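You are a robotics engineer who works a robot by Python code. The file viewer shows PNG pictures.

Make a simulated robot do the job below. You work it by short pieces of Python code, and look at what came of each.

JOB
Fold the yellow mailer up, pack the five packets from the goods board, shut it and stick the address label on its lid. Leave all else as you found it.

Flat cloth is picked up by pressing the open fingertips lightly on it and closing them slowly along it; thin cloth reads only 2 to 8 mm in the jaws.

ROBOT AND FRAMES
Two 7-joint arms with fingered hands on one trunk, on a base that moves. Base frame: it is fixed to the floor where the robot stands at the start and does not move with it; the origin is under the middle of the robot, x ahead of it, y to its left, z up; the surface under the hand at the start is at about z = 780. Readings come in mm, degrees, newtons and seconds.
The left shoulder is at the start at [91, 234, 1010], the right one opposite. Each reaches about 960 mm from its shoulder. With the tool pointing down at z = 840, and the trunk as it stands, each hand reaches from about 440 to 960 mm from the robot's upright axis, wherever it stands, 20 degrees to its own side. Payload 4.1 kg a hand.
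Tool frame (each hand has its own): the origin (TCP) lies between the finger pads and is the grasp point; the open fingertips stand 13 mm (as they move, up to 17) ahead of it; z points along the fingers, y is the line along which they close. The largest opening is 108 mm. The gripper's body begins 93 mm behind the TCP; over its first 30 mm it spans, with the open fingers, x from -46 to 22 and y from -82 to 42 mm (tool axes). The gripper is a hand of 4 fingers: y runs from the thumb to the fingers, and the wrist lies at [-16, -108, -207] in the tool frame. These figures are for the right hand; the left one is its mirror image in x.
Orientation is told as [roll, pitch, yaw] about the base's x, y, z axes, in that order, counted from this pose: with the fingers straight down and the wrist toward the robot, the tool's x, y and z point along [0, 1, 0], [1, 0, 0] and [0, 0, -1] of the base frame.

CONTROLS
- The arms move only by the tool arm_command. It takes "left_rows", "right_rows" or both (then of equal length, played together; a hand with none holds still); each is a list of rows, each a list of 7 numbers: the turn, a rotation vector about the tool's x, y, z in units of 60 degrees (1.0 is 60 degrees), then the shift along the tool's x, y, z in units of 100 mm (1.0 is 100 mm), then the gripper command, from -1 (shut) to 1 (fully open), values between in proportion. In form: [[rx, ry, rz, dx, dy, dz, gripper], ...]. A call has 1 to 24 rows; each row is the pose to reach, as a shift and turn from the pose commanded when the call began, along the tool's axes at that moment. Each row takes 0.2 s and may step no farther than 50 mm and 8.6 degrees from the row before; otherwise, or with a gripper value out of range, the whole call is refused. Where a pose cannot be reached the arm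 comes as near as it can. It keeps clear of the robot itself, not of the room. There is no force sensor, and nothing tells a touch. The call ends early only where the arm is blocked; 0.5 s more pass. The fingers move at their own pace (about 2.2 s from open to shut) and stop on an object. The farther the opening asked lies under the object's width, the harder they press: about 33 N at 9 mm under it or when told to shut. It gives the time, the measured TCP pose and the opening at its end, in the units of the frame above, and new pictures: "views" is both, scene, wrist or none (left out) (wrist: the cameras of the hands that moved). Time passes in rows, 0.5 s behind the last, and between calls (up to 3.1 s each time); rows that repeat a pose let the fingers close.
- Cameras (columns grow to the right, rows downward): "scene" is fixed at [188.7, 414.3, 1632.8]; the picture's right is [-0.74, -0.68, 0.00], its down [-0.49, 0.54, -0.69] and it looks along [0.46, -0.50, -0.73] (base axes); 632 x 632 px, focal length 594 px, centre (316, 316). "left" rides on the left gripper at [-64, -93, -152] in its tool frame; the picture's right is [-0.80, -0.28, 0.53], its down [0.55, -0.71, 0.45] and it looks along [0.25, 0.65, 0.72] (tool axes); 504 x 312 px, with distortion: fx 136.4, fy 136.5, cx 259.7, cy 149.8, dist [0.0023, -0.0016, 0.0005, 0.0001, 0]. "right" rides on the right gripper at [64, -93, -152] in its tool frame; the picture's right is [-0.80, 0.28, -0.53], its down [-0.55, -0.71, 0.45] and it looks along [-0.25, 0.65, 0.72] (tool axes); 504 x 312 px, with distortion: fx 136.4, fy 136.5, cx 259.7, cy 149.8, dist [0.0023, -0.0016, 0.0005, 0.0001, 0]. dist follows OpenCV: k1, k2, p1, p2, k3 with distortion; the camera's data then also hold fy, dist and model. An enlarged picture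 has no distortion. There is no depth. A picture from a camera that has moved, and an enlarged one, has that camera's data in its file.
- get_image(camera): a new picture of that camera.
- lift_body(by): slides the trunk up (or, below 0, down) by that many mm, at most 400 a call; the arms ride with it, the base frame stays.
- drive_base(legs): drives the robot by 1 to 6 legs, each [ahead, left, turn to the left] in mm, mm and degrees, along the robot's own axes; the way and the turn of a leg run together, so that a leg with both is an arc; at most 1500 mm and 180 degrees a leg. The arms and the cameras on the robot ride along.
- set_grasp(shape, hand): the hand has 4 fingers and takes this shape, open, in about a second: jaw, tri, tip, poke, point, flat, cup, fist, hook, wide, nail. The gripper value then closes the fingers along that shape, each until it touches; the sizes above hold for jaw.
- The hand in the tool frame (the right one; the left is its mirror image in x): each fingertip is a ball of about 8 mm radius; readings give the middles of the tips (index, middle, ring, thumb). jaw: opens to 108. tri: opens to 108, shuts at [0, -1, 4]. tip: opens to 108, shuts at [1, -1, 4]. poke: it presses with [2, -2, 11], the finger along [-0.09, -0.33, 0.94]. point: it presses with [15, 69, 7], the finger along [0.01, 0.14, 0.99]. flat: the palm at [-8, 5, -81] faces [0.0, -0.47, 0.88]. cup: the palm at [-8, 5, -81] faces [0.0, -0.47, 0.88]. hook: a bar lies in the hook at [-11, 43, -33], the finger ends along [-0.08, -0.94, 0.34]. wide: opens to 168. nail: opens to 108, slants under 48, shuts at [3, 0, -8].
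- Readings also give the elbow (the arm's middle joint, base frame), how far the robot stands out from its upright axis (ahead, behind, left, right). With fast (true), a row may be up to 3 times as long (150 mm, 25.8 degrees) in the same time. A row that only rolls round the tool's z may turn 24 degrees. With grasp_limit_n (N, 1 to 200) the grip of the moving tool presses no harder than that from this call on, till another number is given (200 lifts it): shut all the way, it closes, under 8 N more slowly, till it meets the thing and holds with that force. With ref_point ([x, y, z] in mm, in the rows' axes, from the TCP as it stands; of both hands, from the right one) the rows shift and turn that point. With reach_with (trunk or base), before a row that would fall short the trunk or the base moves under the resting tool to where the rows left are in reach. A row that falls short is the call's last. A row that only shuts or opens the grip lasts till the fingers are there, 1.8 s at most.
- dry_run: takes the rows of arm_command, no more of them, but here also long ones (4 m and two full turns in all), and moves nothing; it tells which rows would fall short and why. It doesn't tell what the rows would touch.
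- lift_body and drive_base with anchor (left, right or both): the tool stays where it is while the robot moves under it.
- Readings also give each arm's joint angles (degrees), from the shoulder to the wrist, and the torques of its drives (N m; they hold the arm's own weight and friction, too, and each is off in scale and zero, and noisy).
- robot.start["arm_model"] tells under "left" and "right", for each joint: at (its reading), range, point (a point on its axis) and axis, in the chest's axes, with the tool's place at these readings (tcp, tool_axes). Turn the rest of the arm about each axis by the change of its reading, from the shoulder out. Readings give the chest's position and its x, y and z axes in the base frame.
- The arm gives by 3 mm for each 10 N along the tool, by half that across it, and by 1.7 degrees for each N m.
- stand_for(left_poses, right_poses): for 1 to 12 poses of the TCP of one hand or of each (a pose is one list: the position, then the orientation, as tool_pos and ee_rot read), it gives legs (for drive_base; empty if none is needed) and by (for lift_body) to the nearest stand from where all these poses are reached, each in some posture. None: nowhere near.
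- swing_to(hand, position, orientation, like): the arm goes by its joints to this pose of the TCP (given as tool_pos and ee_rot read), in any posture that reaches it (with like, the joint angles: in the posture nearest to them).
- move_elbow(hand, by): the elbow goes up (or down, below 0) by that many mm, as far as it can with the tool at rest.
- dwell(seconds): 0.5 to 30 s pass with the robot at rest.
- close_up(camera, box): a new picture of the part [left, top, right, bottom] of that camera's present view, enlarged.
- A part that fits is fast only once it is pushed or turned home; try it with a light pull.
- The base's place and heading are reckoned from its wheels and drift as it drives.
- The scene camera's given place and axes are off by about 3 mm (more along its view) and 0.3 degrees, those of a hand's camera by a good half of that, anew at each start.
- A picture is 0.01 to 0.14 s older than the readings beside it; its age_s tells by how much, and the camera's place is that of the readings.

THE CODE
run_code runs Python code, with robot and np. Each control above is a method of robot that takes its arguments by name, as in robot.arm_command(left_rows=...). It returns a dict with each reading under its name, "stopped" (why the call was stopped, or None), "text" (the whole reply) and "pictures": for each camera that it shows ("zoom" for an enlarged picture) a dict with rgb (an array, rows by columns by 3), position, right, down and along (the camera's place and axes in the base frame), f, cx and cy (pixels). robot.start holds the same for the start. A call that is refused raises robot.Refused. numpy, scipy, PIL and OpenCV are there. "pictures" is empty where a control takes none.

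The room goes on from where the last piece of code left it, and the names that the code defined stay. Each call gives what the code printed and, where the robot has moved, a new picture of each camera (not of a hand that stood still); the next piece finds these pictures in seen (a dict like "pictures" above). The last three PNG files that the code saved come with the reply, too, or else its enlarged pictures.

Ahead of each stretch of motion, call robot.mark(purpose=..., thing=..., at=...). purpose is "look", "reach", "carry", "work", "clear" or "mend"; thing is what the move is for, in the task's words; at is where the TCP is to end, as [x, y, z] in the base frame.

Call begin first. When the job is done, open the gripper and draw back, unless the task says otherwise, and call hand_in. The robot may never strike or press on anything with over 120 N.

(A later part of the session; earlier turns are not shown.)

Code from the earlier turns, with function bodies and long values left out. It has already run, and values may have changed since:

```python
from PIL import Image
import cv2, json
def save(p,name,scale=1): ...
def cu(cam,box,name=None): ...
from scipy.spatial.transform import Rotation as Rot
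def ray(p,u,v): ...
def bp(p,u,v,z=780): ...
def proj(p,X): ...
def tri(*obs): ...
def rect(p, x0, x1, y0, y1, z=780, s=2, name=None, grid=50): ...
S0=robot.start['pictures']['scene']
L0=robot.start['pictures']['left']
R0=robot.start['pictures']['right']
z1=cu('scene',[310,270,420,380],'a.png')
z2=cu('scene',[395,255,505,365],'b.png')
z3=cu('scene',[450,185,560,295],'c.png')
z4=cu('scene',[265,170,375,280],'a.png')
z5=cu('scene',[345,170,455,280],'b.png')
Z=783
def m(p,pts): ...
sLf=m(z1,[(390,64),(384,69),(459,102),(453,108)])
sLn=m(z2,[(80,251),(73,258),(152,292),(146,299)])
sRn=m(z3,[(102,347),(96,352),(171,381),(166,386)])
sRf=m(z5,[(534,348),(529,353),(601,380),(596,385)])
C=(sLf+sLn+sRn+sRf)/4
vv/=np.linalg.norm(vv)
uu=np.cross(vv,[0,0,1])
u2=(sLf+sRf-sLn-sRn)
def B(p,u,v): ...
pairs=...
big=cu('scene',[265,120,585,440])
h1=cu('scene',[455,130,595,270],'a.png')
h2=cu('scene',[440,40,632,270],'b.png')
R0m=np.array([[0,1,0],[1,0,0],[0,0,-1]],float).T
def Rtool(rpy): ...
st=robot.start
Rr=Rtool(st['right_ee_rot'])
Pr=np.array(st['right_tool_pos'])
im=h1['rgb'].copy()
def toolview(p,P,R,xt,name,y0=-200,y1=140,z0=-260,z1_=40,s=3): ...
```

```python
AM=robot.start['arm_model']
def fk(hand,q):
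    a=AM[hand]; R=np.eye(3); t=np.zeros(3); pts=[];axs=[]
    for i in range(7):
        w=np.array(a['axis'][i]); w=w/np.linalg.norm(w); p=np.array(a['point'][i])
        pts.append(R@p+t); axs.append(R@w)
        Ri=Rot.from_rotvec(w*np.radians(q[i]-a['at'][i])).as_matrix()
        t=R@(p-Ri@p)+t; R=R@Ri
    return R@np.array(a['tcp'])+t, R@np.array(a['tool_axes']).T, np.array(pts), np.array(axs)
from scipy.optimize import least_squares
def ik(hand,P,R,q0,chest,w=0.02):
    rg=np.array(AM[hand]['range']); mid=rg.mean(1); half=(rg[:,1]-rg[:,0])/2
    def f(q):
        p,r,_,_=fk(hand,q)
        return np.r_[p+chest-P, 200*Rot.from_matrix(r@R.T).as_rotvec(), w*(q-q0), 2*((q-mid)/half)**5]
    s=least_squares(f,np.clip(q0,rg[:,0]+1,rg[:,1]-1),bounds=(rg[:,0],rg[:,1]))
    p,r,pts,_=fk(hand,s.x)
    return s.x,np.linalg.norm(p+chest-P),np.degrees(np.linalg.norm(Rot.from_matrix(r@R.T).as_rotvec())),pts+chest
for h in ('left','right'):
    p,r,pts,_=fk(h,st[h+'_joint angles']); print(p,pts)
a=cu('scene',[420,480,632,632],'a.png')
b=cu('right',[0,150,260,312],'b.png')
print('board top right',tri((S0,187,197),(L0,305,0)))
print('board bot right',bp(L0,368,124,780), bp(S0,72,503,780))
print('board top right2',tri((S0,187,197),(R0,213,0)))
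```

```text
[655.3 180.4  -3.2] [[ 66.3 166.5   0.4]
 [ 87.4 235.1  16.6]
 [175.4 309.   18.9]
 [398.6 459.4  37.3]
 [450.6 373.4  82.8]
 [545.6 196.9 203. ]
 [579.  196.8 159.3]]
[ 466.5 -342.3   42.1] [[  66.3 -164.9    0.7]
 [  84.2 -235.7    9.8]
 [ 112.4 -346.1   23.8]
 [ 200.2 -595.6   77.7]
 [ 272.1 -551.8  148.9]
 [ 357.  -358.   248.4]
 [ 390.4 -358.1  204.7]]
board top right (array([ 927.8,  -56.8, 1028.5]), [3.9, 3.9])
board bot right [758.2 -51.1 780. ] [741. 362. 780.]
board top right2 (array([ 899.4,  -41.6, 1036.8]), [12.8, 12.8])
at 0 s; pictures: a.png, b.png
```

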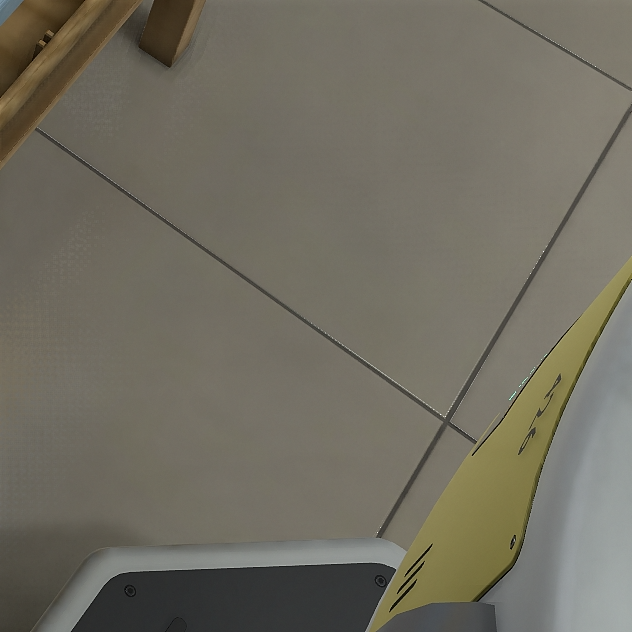

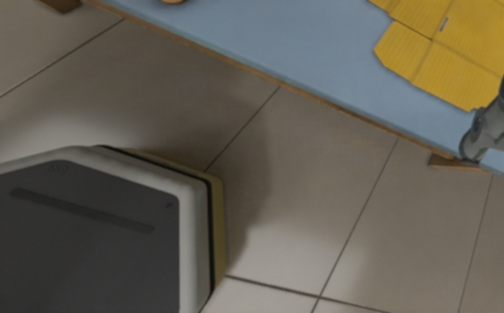

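```python
def O(yaw=0,tilt=0,roll=0):
    return Rot.from_euler('xyz',[roll,-tilt,yaw],degrees=True).as_matrix()@R0m
def rpy(R): return Rot.from_matrix(R@R0m.T).as_euler('xyz',degrees=True)
TH=np.array([0,-25,0.]); 
keys=[('right',(495,-480,788),O(10,20),(0,-25,0)),('right',(495,-480,788),O(10,50),(0,-25,0)),('right',(955,-551,788),O(30,0),(0,25,0)),('right',(955,-551,788),O(60,20),(0,-25,0)),('right',(955,-551,788),O(90,20),(0,-25,0)),
('right',(720,-551,1000),O(90,40),(0,-25,0)),('right',(580,-700,788),O(0,20),(0,-25,0)),('right',(650,-540,800),O(90,0),(0,0,0)),
('left',(650,-366,791),O(-90,0),(0,60,0)),('left',(650,-366,791),O(-45,0),(0,60,0)),('left',(650,-160,788),O(-90,20),(0,-25,0)),('left',(575,-230,788),O(0,20),(0,-25,0)),
('left',(520,-20,805),O(-45,0),(0,0,0)),('left',(650,-10,805),O(-80,0),(0,0,0)),('left',(490,190,805),O(-10,0),(0,0,0)),('left',(550,260,805),O(0,0),(0,0,0)),('left',(660,240,805),O(0,0),(0,0,0)),('left',(640,170,850),O(-90,50),(0,0,0))]
for base in [(0,-430,0),(60,-430,0),(60,-430,80)]:
    chest=np.array([base[0]+7,base[1],989+base[2]])
    print(base)
    for h,P,R,off in keys:
        q,e,ea,pts=ik(h,np.array(P)-R@np.array(off),R,np.array(st[h+'_joint angles']),chest)
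        print(' ',h,P,rpy(R),round(e,1),round(ea,1),q.round(0),'elbow',pts[3].round(0))
```

```text
(0, -430, 0)
  right (495, -480, 788) [ -0. -20.  10.] 0.0 0.0 [  72.   46.  -61.  137. -149.   97.  -95.] elbow [ 429. -847.  963.]
  right (495, -480, 788) [  0. -50.  10.] 17.7 12.3 [   4.   12.   -8.  144. -164.   59. -172.] elbow [ 136. -745.  618.]
  right (955, -551, 788) [ 0.  0. 30.] 33.2 17.1 [  87.   33.  -86.   38.  -90.   38. -172.] elbow [ 471. -741. 1018.]
  right (955, -551, 788) [  0. -20.  60.] 54.6 34.2 [  90.   37. -105.   50.  -90.    2. -172.] elbow [ 466. -760. 1034.]
  right (955, -551, 788) [  0. -20.  90.] 71.3 22.5 [  92.   19. -123.    7. -164.  -63.  -94.] elbow [ 479. -648. 1003.]
  right (720, -551, 1000) [ -0. -40.  90.] 0.0 0.0 [ 111.   50. -115.   54. -154.  -73.  -91.] elbow [ 413. -803. 1176.]
  right (580, -700, 788) [  0. -20.   0.] 0.0 0.0 [  39.   70.  -29.  126. -142.   72. -121.] elbow [  261. -1002.   921.]
  right (650, -540, 800) [ 0.  0. 90.] 0.0 0.0 [ 123.   36. -143.   81. -161.  -46.  -97.] elbow [ 415. -705. 1223.]
  left (650, -366, 791) [  0.   0. -90.] 0.0 0.0 [ 59.  44. -37.  97.  95. -83. -33.] elbow [406.   2. 896.]
  left (650, -366, 791) [  0.   0. -45.] 0.0 0.0 [ 58.  54. -51. 123.  62. -70.  32.] elbow [375.  52. 912.]
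  left (650, -160, 788) [  0. -20. -90.] 0.0 0.0 [ 45.  47. -13.  88. 109. -90. -53.] elbow [346.  50. 845.]
  left (575, -230, 788) [  0. -20.   0.] 0.0 0.0 [ 43.  58. -53. 138.  14. -87.  78.] elbow [311.  92. 862.]
  left (520, -20, 805) [  0.   0. -45.] 0.0 0.0 [ 46. 103. -51. 125. 108. -41. -14.] elbow [ 138.  178. 1089.]
  left (650, -10, 805) [  0.   0. -80.] 0.0 0.0 [ 50.  65. -24.  81. 106. -92. -56.] elbow [313. 114. 934.]
  left (490, 190, 805) [  0.   0. -10.] 0.0 0.0 [ 63. 116. -82. 112. 108. -31.  -5.] elbow [  68.  168. 1130.]
  left (550, 260, 805) [0. 0. 0.] 0.0 0.0 [ 46. 106. -62.  93. 107. -37.  -1.] elbow [ 123.  177. 1096.]
  left (660, 240, 805) [0. 0. 0.] 0.0 0.0 [ 37.  80. -26.  76.  82. -61.   1.] elbow [222. 167. 968.]
  left (640, 170, 850) [ -0. -50. -90.] 47.7 16.3 [  56.   65.  -11.   23.  131. -115.  -89.] elbow [324. 112. 968.]
(60, -430, 0)
  right (495, -480, 788) [ -0. -20.  10.] 0.3 0.1 [ 105.   41.  -95.  144. -141.   93.  -57.] elbow [ 506. -750. 1143.]
  right (495, -480, 788) [  0. -50.  10.] 34.5 15.5 [  -7.   14.  -12.  144. -164.   42. -172.] elbow [ 117. -757.  616.]
  right (955, -551, 788) [ 0.  0. 30.] 18.1 10.8 [  86.   39.  -83.   49.  -90.   43. -172.] elbow [ 520. -780. 1025.]
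  right (955, -551, 788) [  0. -20.  60.] 40.6 28.9 [  91.   43. -105.   61.  -90.    2. -172.] elbow [ 513. -794. 1053.]
  right (955, -551, 788) [  0. -20.  90.] 43.5 14.3 [  92.   19. -122.    7. -164.  -72.  -93.] elbow [ 539. -653. 1004.]
  right (720, -551, 1000) [ -0. -40.  90.] 0.0 0.0 [ 115.   60. -114.   73. -155.  -63.  -93.] elbow [ 432. -852. 1201.]
  right (580, -700, 788) [  0. -20.   0.] 0.0 0.0 [  31.   73.  -21.  136. -142.   77. -119.] elbow [  288. -1016.   915.]
  right (650, -540, 800) [ 0.  0. 90.] 0.0 0.0 [ 128.   39. -144.   95. -159.  -38. -100.] elbow [ 451. -720. 1254.]
  left (650, -366, 791) [  0.   0. -90.] 0.0 0.0 [ 54.  49. -36. 111.  95. -81. -25.] elbow [439.  36. 887.]
  left (650, -366, 791) [  0.   0. -45.] 0.0 0.0 [ 54.  56. -49. 134.  59. -74.  39.] elbow [416.  69. 904.]
  left (650, -160, 788) [  0. -20. -90.] 0.0 0.0 [ 36.  50.  -8. 102. 110. -88. -46.] elbow [362.  76. 820.]
  left (575, -230, 788) [  0. -20.   0.] 0.1 0.0 [  22.   19.  -23.  144.   -4. -106.   33.] elbow [311. -92. 661.]
  left (520, -20, 805) [  0.   0. -45.] 0.0 0.0 [ 60. 113. -70. 134. 110. -34. -16.] elbow [ 147.  169. 1127.]
  left (650, -10, 805) [  0.   0. -80.] 0.0 0.0 [ 38.  70. -16.  95. 109. -90. -51.] elbow [319. 145. 922.]
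  left (490, 190, 805) [  0.   0. -10.] 0.0 0.0 [ 74. 125. -94. 118. 108. -31.  -9.] elbow [  72.  157. 1135.]
  left (550, 260, 805) [0. 0. 0.] 0.0 0.0 [  0.  66.  31. 100.  70. -85.  -3.] elbow [161. 166. 847.]
  left (660, 240, 805) [0. 0. 0.] 0.0 0.0 [ 35.  97. -41.  89.  95. -46.   5.] elbow [ 217.  183. 1045.]
  left (640, 170, 850) [ -0. -50. -90.] 32.4 12.1 [  51.   73.  -30.   30.  155. -115.  -91.] elbow [345. 138. 971.]
(60, -430, 80)
  right (495, -480, 788) [ -0. -20.  10.] 0.1 0.0 [  76.   40.  -83.  143. -160.  102.  -76.] elbow [ 509. -805. 1041.]
  right (495, -480, 788) [  0. -50.  10.] 21.5 14.8 [ -13.   17.  -14.  142. -164.   39. -172.] elbow [  71. -773.  705.]
  right (955, -551, 788) [ 0.  0. 30.] 18.4 10.7 [  82.   36.  -88.   47.  -90.   36. -172.] elbow [ 523. -770. 1068.]
  right (955, -551, 788) [  0. -20.  60.] 16.8 4.9 [  86.   17. -123.    7. -164.  -52.  -79.] elbow [ 535. -647. 1038.]
  right (955, -551, 788) [  0. -20.  90.] 48.3 15.5 [  86.   17. -122.    7. -164.  -67.  -98.] elbow [ 536. -651. 1045.]
  right (720, -551, 1000) [ -0. -40.  90.] 0.0 0.0 [ 108.   58. -114.   75. -155.  -61. -101.] elbow [ 450. -856. 1243.]
  right (580, -700, 788) [  0. -20.   0.] 0.0 0.0 [  20.   65.  -22.  134. -154.   72. -122.] elbow [  260. -1003.   926.]
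  right (650, -540, 800) [ 0.  0. 90.] 0.0 0.0 [ 119.   37. -142.   93. -156.  -33. -107.] elbow [ 486. -719. 1281.]
  left (650, -366, 791) [  0.   0. -90.] 0.0 0.0 [ 49.  47. -41. 109.  89. -75. -30.] elbow [422.  35. 929.]
  left (650, -366, 791) [  0.   0. -45.] 0.0 0.0 [ 47.  54. -56. 131.  48. -67.  38.] elbow [397.  70. 944.]
  left (650, -160, 788) [  0. -20. -90.] 0.0 0.0 [ 31.  47. -10.  99. 105. -86. -54.] elbow [343.  66. 867.]
  left (575, -230, 788) [  0. -20.   0.] 0.0 0.0 [ 27.  54. -56. 141.  -3. -86.  77.] elbow [307.  90. 867.]
  left (520, -20, 805) [  0.   0. -45.] 0.0 0.0 [ 44. 108. -68. 133.  95. -25. -11.] elbow [ 175.  177. 1179.]
  left (650, -10, 805) [  0.   0. -80.] 0.0 0.0 [ 32.  65. -16.  94. 103. -86. -55.] elbow [310. 137. 959.]
  left (490, 190, 805) [  0.   0. -10.] 0.0 0.0 [  7. 120. -61. 111.  28.  11.  70.] elbow [ 143.  154. 1240.]
  left (550, 260, 805) [0. 0. 0.] 0.0 0.0 [ 45. 110. -77. 101. 107. -20.  -2.] elbow [ 162.  176. 1185.]
  left (660, 240, 805) [0. 0. 0.] 0.0 0.0 [ 23.  89. -33.  88.  87. -42.   7.] elbow [ 220.  186. 1069.]
  left (640, 170, 850) [ -0. -50. -90.] 36.3 13.3 [  47.   68.  -26.   26.  147. -115.  -99.] elbow [ 354.  127. 1016.]
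at 0 s; pictures: none, as the robot has not moved
```

```python
qs=np.array([58,54,-51,110,70,-70,20.])
for base in [(40,-430,100),(40,-430,180),(90,-430,180)]:
    chest=np.array([base[0]+7,base[1],989+base[2]])
    print(base)
    for h,P,R,off in keys:
        q,e,ea,pts=ik(h,np.array(P)-R@np.array(off),R,qs,chest)
        print(' ',h,P,rpy(R),round(e,1),round(ea,1),q.round(0),'elbow',pts[3].round(0))
```

```text
(40, -430, 100)
  right (495, -480, 788) [ -0. -20.  10.] 0.0 0.0 [ 15.  17. -55. 137. -22. -94.  47.] elbow [ 240. -751.  735.]
  right (495, -480, 788) [  0. -50.  10.] 0.0 0.0 [ 14.  32. -71. 128. -60. -72.  78.] elbow [ 218. -844.  764.]
  right (955, -551, 788) [ 0.  0. 30.] 0.1 0.0 [ 75.  21. -57.  34.  75. -50.  -6.] elbow [ 510. -686. 1027.]
  right (955, -551, 788) [  0. -20.  60.] 23.4 6.6 [ 74.  17. -27.  21.  91. -51. -65.] elbow [ 510. -671. 1027.]
  right (955, -551, 788) [  0. -20.  90.] 54.2 17.2 [ 75.  17. -22.  21.  90. -68. -86.] elbow [ 512. -676. 1034.]
  right (720, -551, 1000) [ -0. -40.  90.] 0.0 0.0 [ 53.  36. -10.  86. 113. -79. -44.] elbow [ 442. -837.  952.]
  right (580, -700, 788) [  0. -20.   0.] 0.0 0.0 [ 10.  45. -30. 134.   2. -75.  54.] elbow [ 203. -927.  819.]
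  right (650, -540, 800) [ 0.  0. 90.] 0.0 0.0 [ 53.  47. -48. 105.  91. -70. -32.] elbow [ 420. -885.  972.]
  left (650, -366, 791) [  0.   0. -90.] 0.0 0.0 [ 52.  48. -47. 104.  92. -69. -34.] elbow [413.  33. 968.]
  left (650, -366, 791) [  0.   0. -45.] 0.0 0.0 [ 44.  51. -53. 127.  47. -68.  33.] elbow [375.  56. 936.]
  left (650, -160, 788) [  0. -20. -90.] 0.0 0.0 [ 35.  51. -20.  93. 110. -79. -60.] elbow [336.  76. 914.]
  left (575, -230, 788) [  0. -20.   0.] 0.0 0.0 [ 17.  39. -41. 135.  -6. -84.  58.] elbow [247.  28. 801.]
  left (520, -20, 805) [  0.   0. -45.] 0.0 0.0 [ 35. 103. -58. 130.  92. -26.  -9.] elbow [ 171.  183. 1170.]
  left (650, -10, 805) [  0.   0. -80.] 0.0 0.0 [ 38.  67. -28.  89. 107. -80. -60.] elbow [ 305.  136. 1001.]
  left (490, 190, 805) [  0.   0. -10.] 0.0 0.0 [ 42. 114. -79. 115. 101. -13.  -3.] elbow [ 121.  170. 1224.]
  left (550, 260, 805) [0. 0. 0.] 0.0 0.0 [ -7.  71.  15.  96.  72. -63.  -1.] elbow [116. 174. 968.]
  left (660, 240, 805) [0. 0. 0.] 0.0 0.0 [ 30.  86. -40.  83.  87. -41.   5.] elbow [ 223.  180. 1077.]
  left (640, 170, 850) [ -0. -50. -90.] 43.0 15.1 [  47.   64.  -17.   23.  135. -115. -100.] elbow [ 348.  116. 1025.]
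(40, -430, 180)
  right (495, -480, 788) [ -0. -20.  10.] 0.0 0.0 [ 14.  26. -63. 128. -26. -81.  61.] elbow [ 223. -805.  827.]
  right (495, -480, 788) [  0. -50.  10.] 0.0 0.0 [ 19.  36. -82. 116. -65. -75.  97.] elbow [ 249. -863.  865.]
  right (955, -551, 788) [ 0.  0. 30.] 5.9 1.5 [ 74.  15. -69.  21.  90. -39. -15.] elbow [ 505. -647. 1084.]
  right (955, -551, 788) [  0. -20.  60.] 35.3 9.2 [ 69.  15. -27.  21.  91. -45. -70.] elbow [ 500. -668. 1067.]
  right (955, -551, 788) [  0. -20.  90.] 64.4 19.5 [ 70.  15. -23.  21.  91. -62. -90.] elbow [ 503. -673. 1077.]
  right (720, -551, 1000) [ -0. -40.  90.] 0.0 0.0 [ 48.  34. -12.  85. 112. -78. -52.] elbow [ 423. -833.  993.]
  right (580, -700, 788) [  0. -20.   0.] 0.0 0.0 [  3.  38. -30. 125.  -6. -63.  50.] elbow [ 159. -892.  860.]
  right (650, -540, 800) [ 0.  0. 90.] 0.0 0.0 [ 49.  44. -52. 100.  87. -65. -38.] elbow [ 408. -876. 1015.]
  left (650, -366, 791) [  0.   0. -90.] 0.0 0.0 [ 48.  45. -51.  99.  87. -65. -40.] elbow [ 402.   22. 1011.]
  left (650, -366, 791) [  0.   0. -45.] 0.0 0.0 [ 37.  47. -56. 120.  39. -62.  29.] elbow [349.  45. 968.]
  left (650, -160, 788) [  0. -20. -90.] 0.0 0.0 [ 32.  46. -23.  87. 107. -77. -69.] elbow [330.  58. 964.]
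  left (575, -230, 788) [  0. -20.   0.] 0.0 0.0 [ 10.  37. -43. 125. -14. -71.  60.] elbow [202.  18. 858.]
  left (520, -20, 805) [  0.   0. -45.] 0.0 0.0 [ 26.  94. -59. 125.  77. -22.  -4.] elbow [ 186.  188. 1190.]
  left (650, -10, 805) [  0.   0. -80.] 0.0 0.0 [ 34.  62. -30.  85. 102. -76. -65.] elbow [ 305.  122. 1042.]
  left (490, 190, 805) [  0.   0. -10.] 0.0 0.0 [ 12. 105. -61. 109.  64.  -3.  28.] elbow [ 141.  185. 1249.]
  left (550, 260, 805) [0. 0. 0.] 0.0 0.0 [ 21.  97. -58.  93.  93. -16.   6.] elbow [ 170.  189. 1204.]
  left (660, 240, 805) [0. 0. 0.] 0.0 0.0 [ 26.  79. -40.  78.  82. -37.   4.] elbow [ 232.  172. 1106.]
  left (640, 170, 850) [ -0. -50. -90.] 52.1 17.5 [  44.   57.   -0.   21.  115. -115. -106.] elbow [ 353.  100. 1067.]
(90, -430, 180)
  right (495, -480, 788) [ -0. -20.  10.] 0.0 0.0 [  6.  24. -65. 132. -33. -83.  58.] elbow [ 223. -797.  812.]
  right (495, -480, 788) [  0. -50.  10.] 0.0 0.0 [ 15.  36. -86. 119. -70. -79.  95.] elbow [ 272. -865.  857.]
  right (955, -551, 788) [ 0.  0. 30.] 0.0 0.0 [ 63.  27. -60.  56.  62. -46.   9.] elbow [ 529. -752. 1040.]
  right (955, -551, 788) [  0. -20.  60.] 9.5 2.7 [ 68.  15. -24.  21.  91. -52. -71.] elbow [ 549. -675. 1064.]
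  right (955, -551, 788) [  0. -20.  90.] 41.0 13.0 [ 69.  16. -22.  21.  91. -69. -90.] elbow [ 551. -677. 1073.]
  right (720, -551, 1000) [ -0. -40.  90.] 0.0 0.0 [ 41.  37. -11.  98. 111. -74. -46.] elbow [ 440. -859.  970.]
  right (580, -700, 788) [  0. -20.   0.] 0.0 0.0 [ -5.  37. -29. 132. -10. -64.  49.] elbow [ 159. -889.  855.]
  right (650, -540, 800) [ 0.  0. 90.] 0.0 0.0 [ 46.  49. -54. 111.  84. -61. -31.] elbow [ 436. -904. 1018.]
  left (650, -366, 791) [  0.   0. -90.] 0.0 0.0 [ 45.  50. -54. 110.  84. -61. -33.] elbow [ 429.   51. 1015.]
  left (650, -366, 791) [  0.   0. -45.] 0.0 0.0 [ 32.  48. -56. 128.  34. -65.  33.] elbow [372.  57. 955.]
  left (650, -160, 788) [  0. -20. -90.] 0.0 0.0 [ 24.  50. -21.  98. 107. -74. -65.] elbow [336.  84. 957.]
  left (575, -230, 788) [  0. -20.   0.] 0.0 0.0 [  3.  36. -43. 131. -19. -73.  58.] elbow [205.  16. 848.]
  left (520, -20, 805) [  0.   0. -45.] 0.0 0.0 [ 24. 101. -66. 131.  64. -14.   6.] elbow [ 213.  188. 1224.]
  left (650, -10, 805) [  0.   0. -80.] 0.0 0.0 [ 26.  68. -26.  96. 104. -72. -62.] elbow [ 309.  147. 1048.]
  left (490, 190, 805) [  0.   0. -10.] 0.2 0.1 [-46. 115.  -6. 112. 115.   4. -16.] elbow [ 202.  169. 1296.]
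  left (550, 260, 805) [0. 0. 0.] 0.0 0.0 [ 24. 104. -70. 100.  93.  -6.   8.] elbow [ 203.  186. 1243.]
  left (660, 240, 805) [0. 0. 0.] 0.0 0.0 [ 22.  88. -47.  88.  84. -27.  10.] elbow [ 245.  186. 1152.]
  left (640, 170, 850) [ -0. -50. -90.] 39.0 14.1 [  40.   63.  -22.   24.  139. -115. -109.] elbow [ 377.  119. 1070.]
at 0 s; pictures: none, as the robot has not moved
```

```python
def show(r,keys=('tool_pos','ee_rot','gripper_width','joint angles','elbow')):
    global last
    last=r
    print('t',r['time'],'stopped',r['stopped'])
    for h in ('left','right'):
        print(' ',h,[r.get(h+'_'+k) for k in keys])
robot.mark(purpose='reach',thing='yellow mailer',at=[544,-774,1150])
r=robot.lift_body(by=120); show(r)
r=robot.drive_base(legs=[[70,-430,0]]); show(r); print(r['text'])
print({k:v for k,v in r['pictures']['scene'].items() if k!='rgb'})
```

```text
t 2.0 stopped None
  left [[662.6, 179.2, 1103.3], [0.1, 0.0, -0.1], 107.6, [77.4, 55.7, -44.3, 114.2, 65.3, -99.6, 66.3], [403.6, 458.6, 1148.0]]
  right [[475.6, -342.4, 1150.4], [0.1, 0.0, 0.0], 107.8, [56.1, 90.1, -10.8, 114.6, -89.8, 97.0, -139.8], [203.6, -596.2, 1189.4]]
t 5.1 stopped None
  left [[731.6, -250.1, 1104.2], [0.2, 0.1, -0.3], 107.6, [77.6, 55.6, -44.3, 114.1, 65.3, -99.6, 66.3], [473.1, 29.2, 1151.6]]
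  right [[540.5, -771.9, 1151.3], [0.1, 0.1, -0.3], 107.8, [56.1, 90.1, -10.8, 114.6, -89.7, 97.0, -139.8], [270.3, -1024.5, 1189.3]]
time: 5.1
left_tool_pos: [731.6, -250.1, 1104.2]
left_ee_rot: [0.2, 0.1, -0.3]
left_gripper_width: 107.6
left_shape: jaw
left_fingertips: [[-8.6, 60.9, 4.4], [10.2, 61.9, 3.9], [28.3, 62.2, 0.0], [6.7, -60.5, 1.9]]
left_joint angles: [77.6, 55.6, -44.3, 114.1, 65.3, -99.6, 66.3]
left_joint torques: [21.43, 7.59, 10.48, -0.58, -1.69, 0.27, -0.26]
left_elbow: [473.1, 29.2, 1151.6]
right_tool_pos: [540.5, -771.9, 1151.3]
right_ee_rot: [0.1, 0.1, -0.3]
right_gripper_width: 107.8
right_shape: jaw
right_fingertips: [[9.2, 60.9, 3.4], [-8.6, 62.0, 3.9], [-27.9, 62.6, 0.4], [-6.7, -61.1, 2.3]]
right_joint angles: [56.1, 90.1, -10.8, 114.6, -89.7, 97.0, -139.8]
right_joint torques: [12.29, 11.43, 7.92, -1.95, 0.31, -0.63, 0.11]
right_elbow: [270.3, -1024.5, 1189.3]
trunk travel left (down, up): [-618.0, 322.0]
robot x, y, heading: [68.7, -428.6, -0.4]
stands out: [745.0, 289.0, 534.0, 672.0]
chest position: [72.5, -427.1, 1111.4]
chest axes: [[1.0, -0.0059, -0.0037], [0.0059, 1.0, 0.0015], [0.0037, -0.0015, 1.0]]
{'position': array([ 188.7,  414.3, 1632.8]), 'right': array([-0.7, -0.7,  0. ]), 'down': array([-0.5,  0.5, -0.7]), 'along': array([ 0.5, -0.5, -0.7]), 'f': 594.3, 'cx': 316.0, 'cy': 316.0, 'age_s': 0.114}
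at 5 s; pictures: scene, right, left
```

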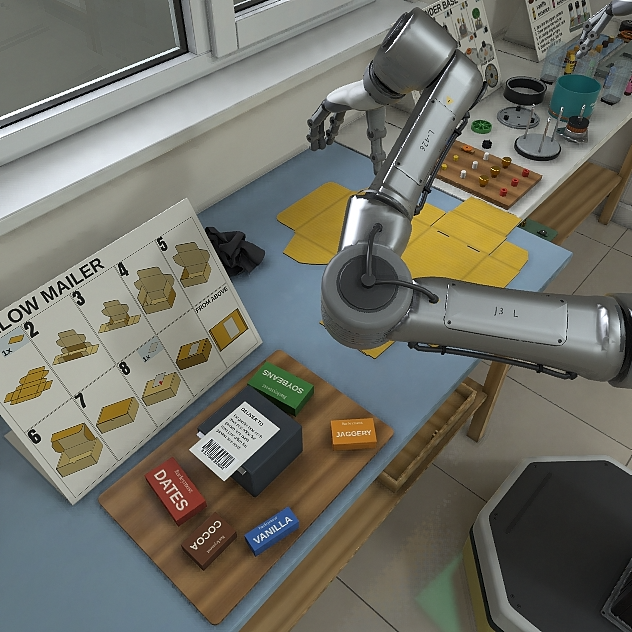

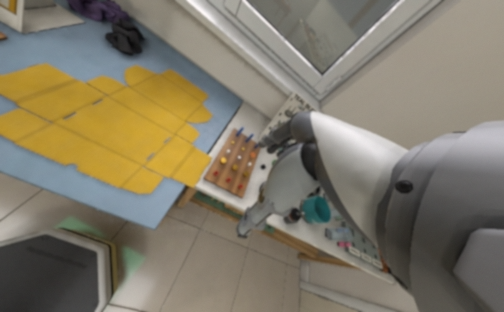

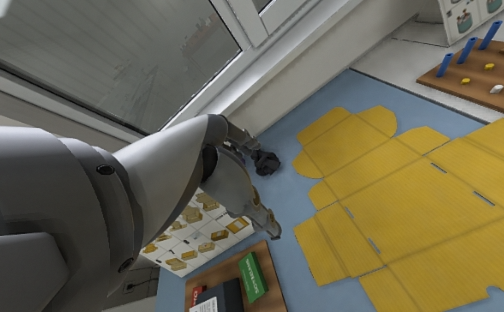

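```python
S1=seen['scene']
pl=cu('left',[290,90,504,312]); pr=cu('right',[0,50,220,200])
print(pl['rgb'].shape,pl['f'],pr['f'])
a=rect(pl,450,1050,-760,-130,783,1.6,'a.png'); b=rect(pr,450,1050,-760,-130,783,1.6,'b.png')
G=cu('scene',[130,345,400,615]); 
g1=cu('scene',[135,445,245,555]); g2=cu('scene',[175,380,285,490]); g3=cu('scene',[235,345,345,455]); g4=cu('scene',[290,385,400,495]); g5=cu('scene',[175,480,305,610])
save(G,'c.png')
```

```text
(313, 504, 3) 188.3 278.9
at 5 s; pictures: a.png, b.png, c.png
```

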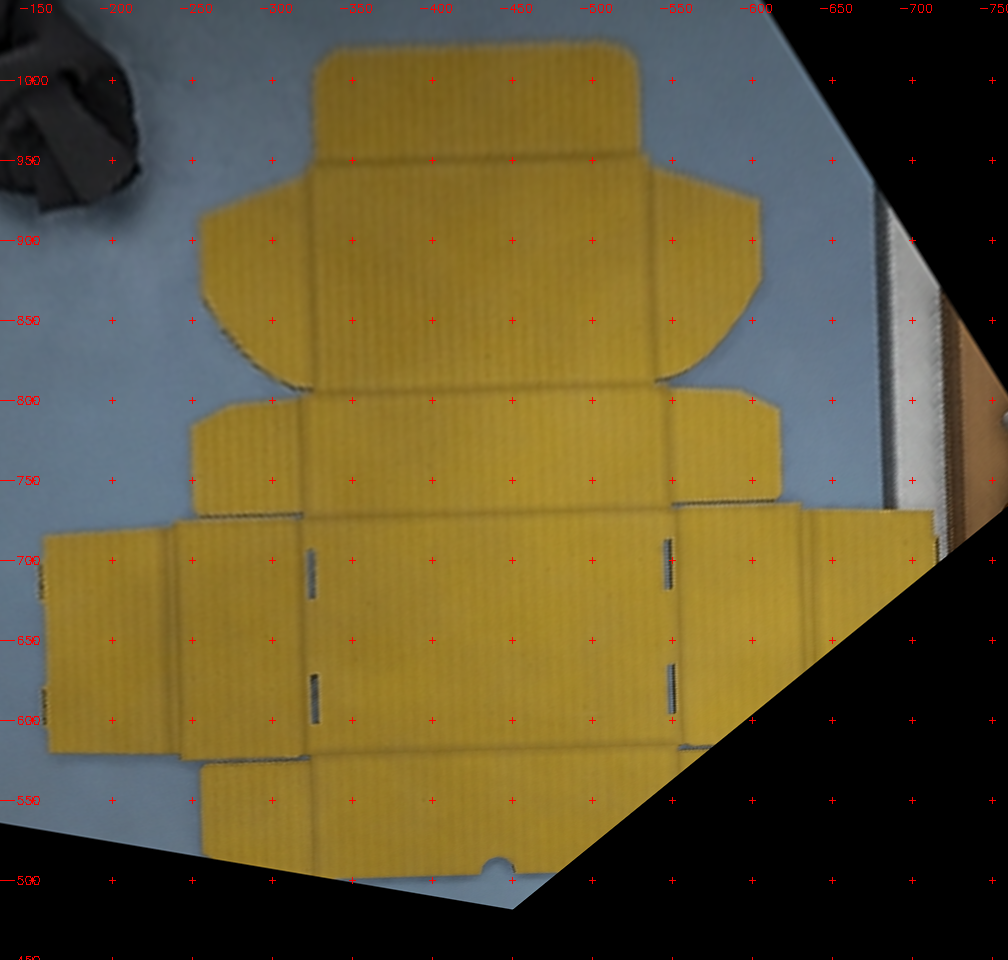

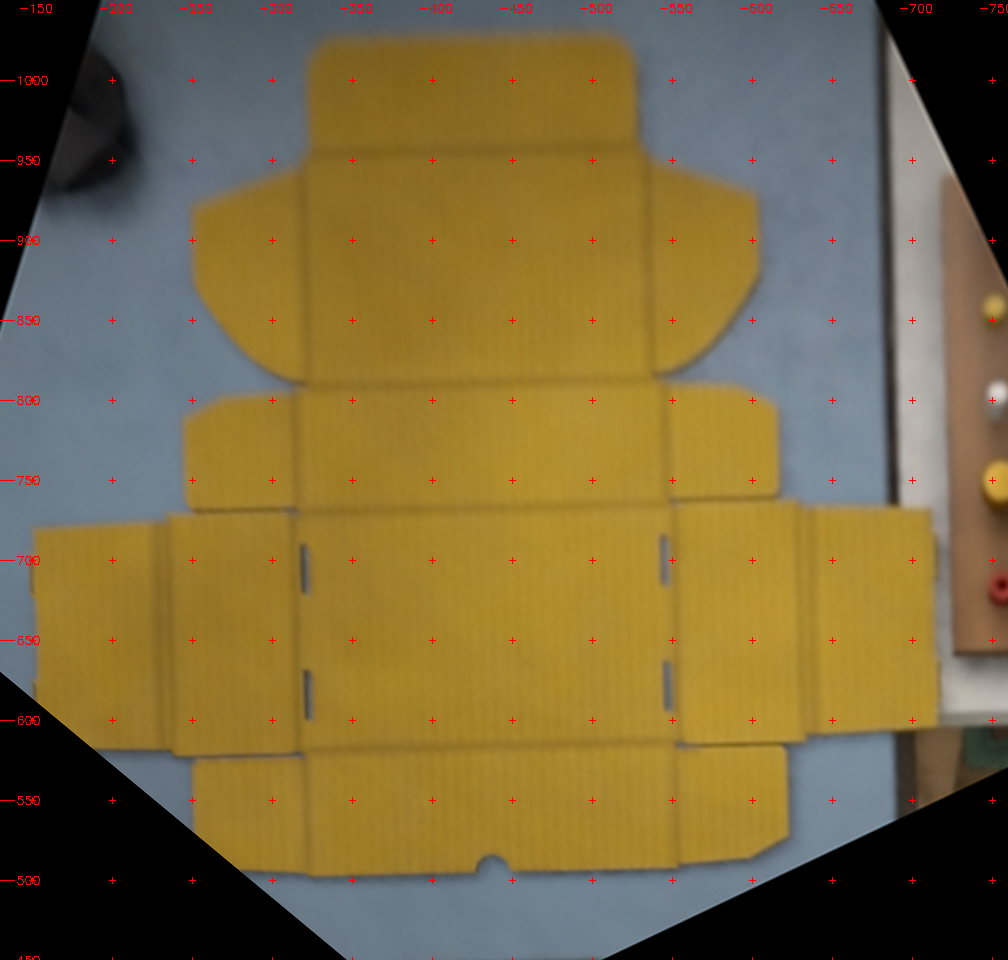

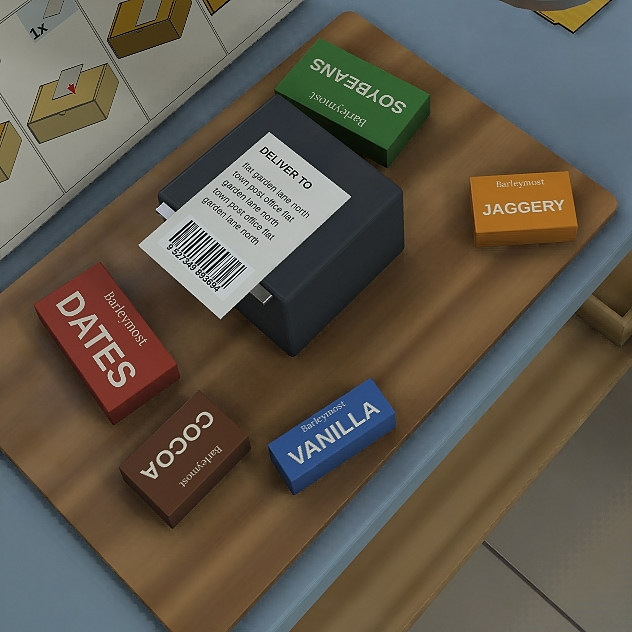

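```python
from scipy.spatial.transform import Slerp
cmd={}
def meas(h,r=None):
    r=r or last
    return np.array(r[h+'_tool_pos'],float),Rtool(r[h+'_ee_rot'])
def sync(h,g=None):
    P,R=meas(h); cmd[h]=[P,R,cmd[h][2] if g is None else g]
sync('left',1.0); sync('right',1.0)
def G_(w,full=108.): return float(np.clip(2*w/full-1,-1,1))
def tips(h,r=None):
    r=r or last
    P,R=meas(h,r); return P+np.array(r[h+'_fingertips'])@R.T
def ang(Ra,Rb): return np.degrees(np.linalg.norm(Rot.from_matrix(Ra.T@Rb).as_rotvec()))
def seg(a,b,n=None,step=40,astep=7.5,ref=(0,0,0)):
    ref=np.array(ref,float)
    if n is None: n=max(1,int(np.ceil(max(np.linalg.norm(b[0]-a[0])/step,ang(a[1],b[1])/astep))))
    sl=Slerp([0,1],Rot.from_matrix([a[1],b[1]])); out=[]
    pa=a[0]+a[1]@ref; pb=b[0]+b[1]@ref
    for i in range(1,n+1):
        t=i/n; R=sl(t).as_matrix(); out.append([pa+(pb-pa)*t-R@ref,R,a[2]+(b[2]-a[2])*t])
    return out
def path(h,wps,start=None):
    cur=start or cmd[h]; out=[]
    for w in wps:
        P,R,g=w[:3]; kw=w[3] if len(w)>3 else {}
        b=[np.array(P,float),cur[1] if R is None else R,cur[2] if g is None else g]
        out+=seg(cur,b,**kw); cur=b
    return out
def smooth(h,pp,k=1):
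    a=[cmd[h]]+pp
    for _ in range(k):
        b=[a[0]]
        for i in range(1,len(a)-1):
            b.append([(a[i-1][0]+2*a[i][0]+a[i+1][0])/4,Rot.from_matrix([a[i-1][1],a[i][1],a[i+1][1]]).mean([1,2,1]).as_matrix(),a[i][2]])
        a=b+[a[-1]]
    return a[1:]
def rows_of(c,pp):
    return [[float(x) for x in np.r_[np.degrees(Rot.from_matrix(c[1].T@R).as_rotvec())/60,c[1].T@(P-c[0])/100,g]] for P,R,g in pp]
def pad(pp,n,h): return pp+[pp[-1] if pp else cmd[h]]*(n-len(pp))
def dry(left=None,right=None):
    kw={}
    n=max(len(left or []),len(right or []))
    idx=np.unique(np.linspace(0,n-1,min(n,24)).round().astype(int))
    for h,pp in (('left',left),('right',right)):
        if pp: pp=pad(pp,n,h); kw[h+'_rows']=rows_of(cmd[h],[pp[i] for i in idx])
    t=robot.dry_run(**kw)['text']; print(t); return t
def run(left=None,right=None,quiet=False,**kw):
    global last
    n=max(len(left or []),len(right or []))
    pl={h:pad(pp,n,h) for h,pp in (('left',left),('right',right)) if pp}
    nch=int(np.ceil(n/24)); sz=int(np.ceil(n/nch))
    for i in range(0,n,sz):
        a={h+'_rows':rows_of(cmd[h],pp[i:i+sz]) for h,pp in pl.items()}
        r=robot.arm_command(**a,**kw); last=r
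        for h,pp in pl.items(): cmd[h]=list(pp[i:i+sz][-1])
        if r['stopped']:
            print('STOPPED',r['stopped']); print(r['text'])
            for h in pl: sync(h)
            return r
    if not quiet: rep()
    return r
def rep():
    print('t',last['time'])
    for h in ('left','right'):
        P,R=meas(h); print(' ',h,P,rpy(R),'err',P-cmd[h][0],round(ang(R,cmd[h][1]),1),'w',last[h+'_gripper_width'],'q',np.array(last[h+'_joint angles']).round(0),'elb',np.array(last[h+'_elbow']).round(0))
        print('     tips tool',last[h+'_fingertips'])
BC=np.array([656,-435.7,0]); BY=1.4; ZT=783.; 
def W(u,v,z=0):
    c,s=np.cos(np.radians(BY)),np.sin(np.radians(BY)); return np.array([BC[0]+c*u-s*v,BC[1]+s*u+c*v,ZT+z])
def Bx(P):
    c,s=np.cos(np.radians(BY)),np.sin(np.radians(BY)); P=np.asarray(P,float); dx=P[...,0]-BC[0]; dy=P[...,1]-BC[1]
    return np.stack([c*dx+s*dy,-s*dx+c*dy,P[...,2]-ZT],-1)
def OB(yaw=0,tilt=0,roll=0): return O(yaw+BY,tilt,roll)
def chest(): return np.array(last['chest position'])+np.array([4.5,0,-3])
Pt=W(-165,-50,130); Rt=OB(10,15)
q,e,ea,pts=ik('right',Pt,Rt,np.array([45,55,-60,130,30,-70,50.]),chest(),w=0.05); print(q,e,ea,pts[3])
q0=np.array(last['right_joint angles'])
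for t in np.linspace(0,1,11):
    p,R,pts,_=fk('right',q0+(q-q0)*t); print((p+chest()).round(0),(pts[3]+chest()).round(0))
robot.mark(purpose='reach',thing='front wall of the mailer',at=list(Pt))
r=robot.set_grasp(shape='nail',hand='right'); show(r); print(r['right_fingertips'])
try:
    r=robot.swing_to(hand='right',position=list(map(float,Pt)),orientation=list(map(float,rpy(Rt))),like=list(map(float,q))); show(r); sync('right')
except robot.Refused as e: print('refused',e)
```

```text
[  12.1  -23.   -38.9  144.   -39.3 -113.9   -1.7] 9.100727013722894 2.7874520249160217 [ 231.7 -494.6  775.9]
[ 543. -769. 1152.] [  276. -1023.  1188.]
[ 566. -634. 1124.] [  327. -1009.  1128.]
[ 548. -522. 1145.] [ 365. -983. 1061.]
[ 522. -463. 1203.] [ 387. -946.  991.]
[ 517. -466. 1266.] [ 395. -899.  924.]
[ 541. -513. 1294.] [ 388. -842.  864.]
[ 584. -570. 1265.] [ 369. -777.  814.]
[ 618. -604. 1182.] [ 340. -708.  779.]
[ 620. -596. 1072.] [ 305. -636.  760.]
[ 578. -550.  972.] [ 268. -564.  759.]
[ 499. -483.  911.] [ 232. -495.  776.]
t 6.0 stopped None
  left [[732.2, -248.9, 1105.0], [0.2, 0.1, -0.3], 107.6, [77.5, 55.6, -44.2, 114.1, 65.3, -99.6, 66.3], [473.1, 30.9, 1147.6]]
  right [[541.3, -771.0, 1151.6], [0.1, 0.1, -0.3], 99.8, [56.2, 90.1, -10.8, 114.6, -89.7, 97.0, -139.8], [270.3, -1024.5, 1189.3]]
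[[0.9, 61.6, 3.5], [-10.0, -4.2, -47.7], [-28.5, -8.7, -55.2], [-6.7, -61.1, 2.3]]
refused it found no way there; nothing moved
at 6 s; pictures: scene, right
```

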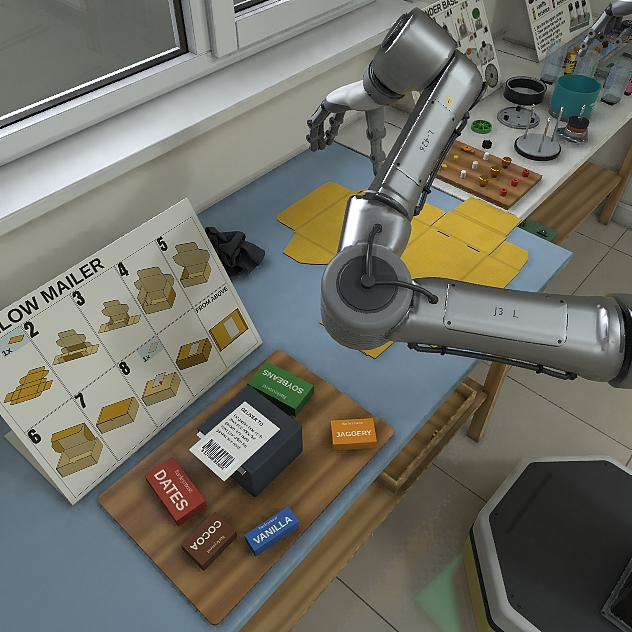

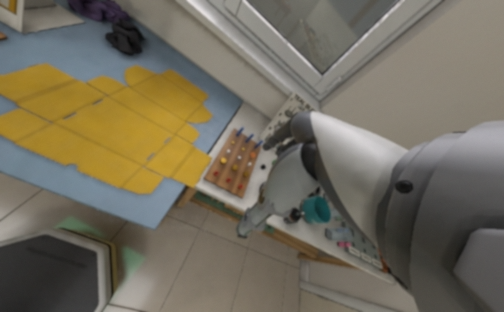

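```python
def swing_eval(h,q):
    q0=np.array(last[h+'_joint angles']); ps=np.array([fk(h,q0+(q-q0)*t)[0]+chest() for t in np.linspace(0,1,21)])
    a,b=ps[0],ps[-1]; d=(b-a); t=np.clip((ps-a)@d/(d@d),0,1)
    return np.linalg.norm(ps-a-np.outer(t,d),axis=1).max(), ps[:,2].min()-min(a[2],b[2])
for Pt,Rt in [(W(-130,-70,70),OB(15,10)),(W(-120,-70,90),OB(25,5)),(W(-100,-80,100),OB(30,0))]:
  for seed in ([30,45,-55,130,10,-70,50.],[55,60,-60,130,50,-70,50.],[70,70,-70,130,80,-70,50.],[90,70,-80,130,90,-70,60.]):
    q,e,ea,pts=ik('right',Pt,Rt,np.array(seed),chest(),w=0.05); print(Pt,q,round(e,1),pts[3],np.array(swing_eval('right',q)))
```

```text
[ 527.7 -508.9  853. ] [  12.1   -3.3  -33.4  144.   -12.8 -110.5   12.7] 0.4 [ 248.2 -622.   741.1] [288.3   0. ]
[ 527.7 -508.9  853. ] [  12.2   -3.   -33.5  144.   -12.6 -110.6   13.1] 0.6 [ 249.1 -623.7  741.1] [288.4   0. ]
[ 527.7 -508.9  853. ] [  12.3   -2.8  -33.6  144.   -12.5 -110.6   13.4] 0.7 [ 249.8 -625.1  741.1] [288.4   0. ]
[ 527.7 -508.9  853. ] [ 114.8   42.6 -147.   144.    -0.4  -61.3  148.3] 17.4 [ 493.1 -761.4 1302.4] [276.5   0. ]
[ 537.7 -508.6  873. ] [  23.2   10.   -31.   144.    12.  -115.    24.2] 9.5 [ 325.8 -703.1  770.5] [305.5   0. ]
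[ 537.7 -508.6  873. ] [  23.3   10.2  -31.1  144.    12.1 -115.    24.4] 9.5 [ 326.5 -704.1  771. ] [305.6   0. ]
[ 537.7 -508.6  873. ] [  23.3   10.3  -31.1  144.    12.3 -115.    24.6] 9.5 [ 327.  -704.9  771.3] [305.6   0. ]
[ 537.7 -508.6  873. ] [ 119.8   48.5 -147.   144.     0.3  -48.8  138.3] 1.5 [ 465.3 -788.6 1333.4] [257.1   0. ]
[ 558.  -518.1  883. ] [  36.6   34.8  -37.8  144.    38.3 -103.9   45.8] 0.4 [ 397.7 -840.4  872.6] [316.5   0. ]
[ 558.  -518.1  883. ] [  37.1   35.7  -38.4  144.    38.7 -103.1   46.6] 0.6 [ 399.2 -844.6  877.4] [316.3   0. ]
[ 558.  -518.1  883. ] [  37.6   36.4  -38.9  144.    39.  -102.5   47.3] 0.8 [ 400.5 -848.   881.3] [316.2   0. ]
[ 558.  -518.1  883. ] [  98.8   63.4 -115.6  144.    29.6  -51.    95.6] 0.6 [ 447.7 -893.8 1238.8] [288.7   0. ]
at 6 s; pictures: none, as the robot has not moved
```

```python
Pt=W(-135,35,65); Rt=OB(0,8)
for seed in ([30,45,-55,130,10,-70,50.],[55,50,-80,130,0,-70,80.],[70,50,-100,135,-10,-70,90.]):
    q,e,ea,pts=ik('right',Pt,Rt,np.array(seed),chest(),w=0.05); print(q,e,pts[3])
q,e,ea,pts=ik('right',Pt,Rt,np.array([55,50,-80,130,0,-70,80.]),chest(),w=0.05)
q0=np.array(last['right_joint angles']); qm=(q0+q)/2; qm[5]=-12
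for a,b in ((q0,qm),(qm,q)):
  for t in np.linspace(0,1,6):
    p,R,pts,_=fk('right',a+(b-a)*t); print((p+chest()).round(0),(pts[3]+chest()).round(0),(pts[5]+chest()).round(0))
print(swing_eval('right',qm))
```

```text
[  69.2   27.1  -88.1  140.8   25.6 -115.   116.4] 0.17729969191969583 [ 521.3 -734.2 1005.2]
[  69.3   27.1  -88.1  140.8   25.7 -115.   116.5] 0.11409060641760117 [ 521.5 -734.  1005.8]
[  75.6   28.4  -92.9  141.5   29.3 -111.1  123. ] 0.09375147178109836 [ 533.1 -730.5 1046.5]
[ 542. -768. 1153.] [  276. -1022.  1188.] [ 433. -784. 1359.]
[ 548. -628. 1153.] [  313. -1012.  1163.] [ 455. -758. 1323.]
[ 529. -520. 1199.] [ 348. -997. 1139.] [ 472. -728. 1290.]
[ 525. -463. 1261.] [ 382. -976. 1117.] [ 485. -694. 1259.]
[ 557. -442. 1299.] [ 413. -951. 1095.] [ 493. -656. 1229.]
[ 610. -430. 1284.] [ 441. -922. 1076.] [ 495. -616. 1199.]
[ 610. -430. 1284.] [ 441. -922. 1076.] [ 495. -616. 1199.]
[ 650. -407. 1212.] [ 465. -889. 1058.] [ 491. -573. 1169.]
[ 656. -380. 1110.] [ 486. -853. 1042.] [ 478. -530. 1138.]
[ 626. -364. 1003.] [ 502. -815. 1028.] [ 456. -489. 1105.]
[ 574. -371.  910.] [ 514. -775. 1016.] [ 425. -452. 1072.]
[ 520. -404.  848.] [ 522. -734. 1006.] [ 385. -424. 1038.]
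(np.float64(78.20825549397075), np.float64(-6.195206053134143))
at 6 s; pictures: none, as the robot has not moved
```

```python
rng=np.random.default_rng(0)
def fkq(hand,q):
    a=AMc[hand]; R=np.eye(3); t=np.zeros(3); pts=np.zeros((7,3));axs=np.zeros((7,3))
    for i in range(7):
        w=a['w'][i]; p=a['p'][i]; K=a['K'][i]
        pts[i]=R@p+t; axs[i]=R@w
        th=np.radians(q[i]-a['at'][i]); Ri=np.eye(3)+np.sin(th)*K+(1-np.cos(th))*a['K2'][i]
        t=R@(p-Ri@p)+t; R=R@Ri
    return R@a['tcp']+t, R@a['R'], pts, axs
AMc={}
for h in AM:
    w=np.array(AM[h]['axis']); w/=np.linalg.norm(w,axis=1)[:,None]
    K=[np.array([[0,-x[2],x[1]],[x[2],0,-x[0]],[-x[1],x[0],0]]) for x in w]
    U,_,V=np.linalg.svd(np.array(AM[h]['tool_axes']).T)
    AMc[h]=dict(w=w,p=np.array(AM[h]['point']),K=K,K2=[k@k for k in K],at=AM[h]['at'],tcp=np.array(AM[h]['tcp']),R=U@V,rg=np.array(AM[h]['range']))
fk=fkq
def ik2(h,P,R,q,ch,it=60,ns=0.3):
    rg=AMc[h]['rg']; q=np.array(q,float)
    for k in range(it):
        p,r,pts,ax=fk(h,q)
        e=np.r_[P-ch-p,200*Rot.from_matrix(R@r.T).as_rotvec()]
        J=np.vstack([np.cross(ax,p-pts).T,200*ax.T])*np.pi/180
        Jp=J.T@np.linalg.inv(J@J.T+0.05*np.eye(6))
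        g=np.exp(-(q-rg[:,0])/12)-np.exp(-(rg[:,1]-q)/12)
        dq=Jp@e+(np.eye(7)-Jp@J)@g*(60*ns if k<it-5 else 0)
        dq*=min(1,15/max(1e-9,np.abs(dq).max())); q=np.clip(q+dq,rg[:,0],rg[:,1])
    p,r,pts,ax=fk(h,q)
    err=np.linalg.norm(np.r_[P-ch-p,200*Rot.from_matrix(R@r.T).as_rotvec()])
    return q,err,np.min(np.minimum(q-rg[:,0],rg[:,1]-q)),pts+ch
seeds=[[15,30,-60,130,-25,-80,60],[55,55,-55,120,70,-70,20],[90,50,-100,130,30,-70,90]]
def best(h,P,R,ch=None):
    ch=chest() if ch is None else ch
    s=[ik2(h,P,R,x,ch) for x in seeds]; s=[x for x in s if x[0][5]<20] or s
    s.sort(key=lambda x:(x[1]>1,-x[2] if x[1]<=1 else x[1])); return s[0]
for v in (35,-40):
  for yaw in (0,30):
    for tilt in (0,20,40):
        R=OB(yaw,tilt); o=[]
        for (u,z) in ((-160,8),(-135,55),(-45,60)):
            q,e,mg,pts=best('right',W(u,v,z)-R@np.array([0,-20,-5.]),R); o.append((round(e),round(mg),int(pts[3][2])))
        print(v,yaw,tilt,o,q.round(0))
```

```text
35 0 0 [(0, 7, 1107), (0, 7, 1162), (0, 21, 1050)] [ 74.  33. -83. 123.  38. -93. 104.]
35 0 20 [(0, 19, 729), (0, 16, 742), (0, 18, 773)] [ 26.   1. -49. 117. -26. -97.  47.]
35 0 40 [(0, 23, 726), (0, 20, 730), (0, 28, 759)] [ 22.   8. -58. 116. -45. -82.  59.]
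35 30 0 [(0, 8, 890), (0, 7, 979), (0, 21, 966)] [ 59.  33. -66. 123.  36. -83.  63.]
35 30 20 [(0, 8, 770), (0, 6, 787), (0, 17, 852)] [ 39.  27. -58. 127.   6. -77.  53.]
35 30 40 [(0, 13, 779), (0, 9, 919), (0, 20, 983)] [ 59.  43. -93. 124. -28. -65. 101.]
-40 0 0 [(0, 7, 739), (0, 0, 1069), (0, 15, 1039)] [ 67.  43. -79. 129.  35. -91.  99.]
-40 0 20 [(0, 10, 725), (0, 9, 732), (0, 19, 763)] [ 22.   7. -42. 125. -21. -96.  42.]
-40 0 40 [(0, 15, 735), (0, 11, 730), (0, 20, 756)] [ 17.  16. -52. 124. -41. -77.  57.]
-40 30 0 [(0, 2, 1101), (0, 2, 1160), (0, 16, 955)] [ 52.  42. -60. 128.  37. -81.  56.]
-40 30 20 [(0, 3, 1008), (0, 0, 1085), (0, 13, 1093)] [  73.   56. -100.  131.   -0.  -56.   98.]
-40 30 40 [(0, 10, 931), (0, 6, 978), (0, 17, 1012)] [ 56.  56. -94. 127. -33. -57. 106.]
at 6 s; pictures: none, as the robot has not moved
```

```python
Rt=OB(0,20); Pt=W(-125,35,75)
q,e,mg,pts=best('right',Pt,Rt); print(q,e,mg,pts[3],pts[5])
q0=np.array(last['right_joint angles']); qm=(q0+q)/2; qm[5]=-10
for a,b in ((q0,qm),(qm,q)):
  for t in np.linspace(0,1,6):
    p,R,pts,_=fk('right',a+(b-a)*t); print((p+chest()).round(0),(pts[3]+chest()).round(0),(pts[5]+chest()).round(0))
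print(swing_eval('right',qm))
pm,Rm,_,_=fk('right',qm); pm=pm+chest()
```

```text
[  11.1   -9.7  -54.5  128.   -42.8 -100.3   33.5] 7.301831832888105e-11 13.315168524696844 [ 229.6 -572.6  745.5] [ 358.2 -424.2 1015.5]
[ 542. -768. 1153.] [  276. -1022.  1188.] [ 433. -784. 1359.]
[ 577. -644. 1121.] [  321. -1011.  1133.] [ 475. -766. 1294.]
[ 580. -540. 1131.] [ 354. -990. 1071.] [ 503. -739. 1228.]
[ 579. -480. 1170.] [ 375. -961. 1006.] [ 516. -705. 1164.]
[ 594. -470. 1206.] [ 382. -922.  941.] [ 515. -666. 1106.]
[ 627. -496. 1208.] [ 377. -876.  881.] [ 502. -624. 1058.]
[ 627. -496. 1208.] [ 377. -876.  881.] [ 502. -624. 1058.]
[ 657. -516. 1161.] [ 360. -823.  829.] [ 479. -579. 1022.]
[ 670. -521. 1081.] [ 334. -764.  788.] [ 451. -535.  999.]
[ 653. -501.  989.] [ 302. -702.  759.] [ 419. -493.  991.]
[ 604. -458.  908.] [ 266. -637.  745.] [ 387. -456.  997.]
[ 530. -404.  858.] [ 230. -573.  746.] [ 358. -424. 1016.]
(np.float64(72.25928745405723), np.float64(-32.51917677829147))
at 6 s; pictures: none, as the robot has not moved
```

```python
fl=lambda a:[float(x) for x in a]
robot.mark(purpose='reach',thing='front wall of the mailer',at=fl(Pt))
try:
    r=robot.swing_to(hand='right',position=fl(pm),orientation=fl(rpy(Rm)),like=fl(qm)); show(r); sync('right')
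    if r['right_joint angles'][5]<20 and r['stopped'] is None:
        r=robot.swing_to(hand='right',position=fl(Pt),orientation=fl(rpy(Rt)),like=fl(q)); show(r); sync('right')
except robot.Refused as e: print('refused',e)
```

```text
refused it found no way there; nothing moved
at 7 s; pictures: scene
```

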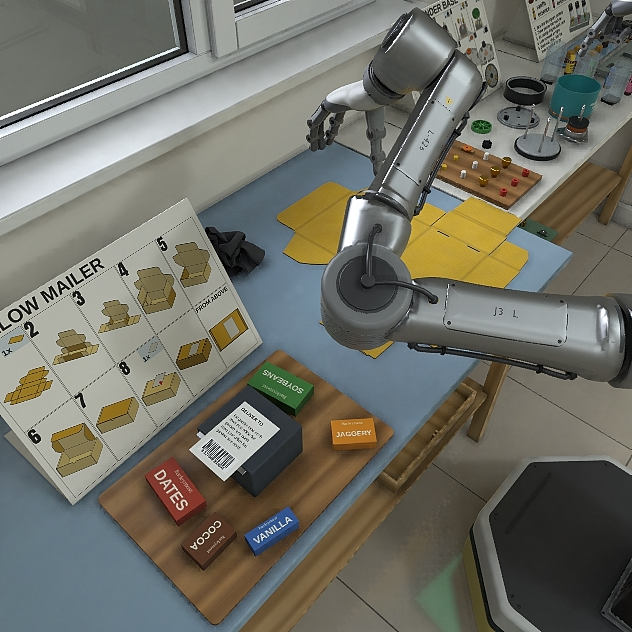

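```python
sync('left')
Rh=OB(-90,-1); Ph=W(0,156,35)
pp=smooth('left',path('left',[(Ph+[0,0,30],Rh,1.0,dict(n=13)),(Ph,Rh,1.0,dict(n=2))]))
t=dry(left=pp)
```

```text
every row is in reach
left fingertips at the last pose, as now bent (base frame): [[644.0, -342.0, 813.0], [663.0, -343.0, 813.0], [681.0, -343.0, 817.0], [657.0, -220.0, 817.0]]
at 9 s; pictures: scene
```

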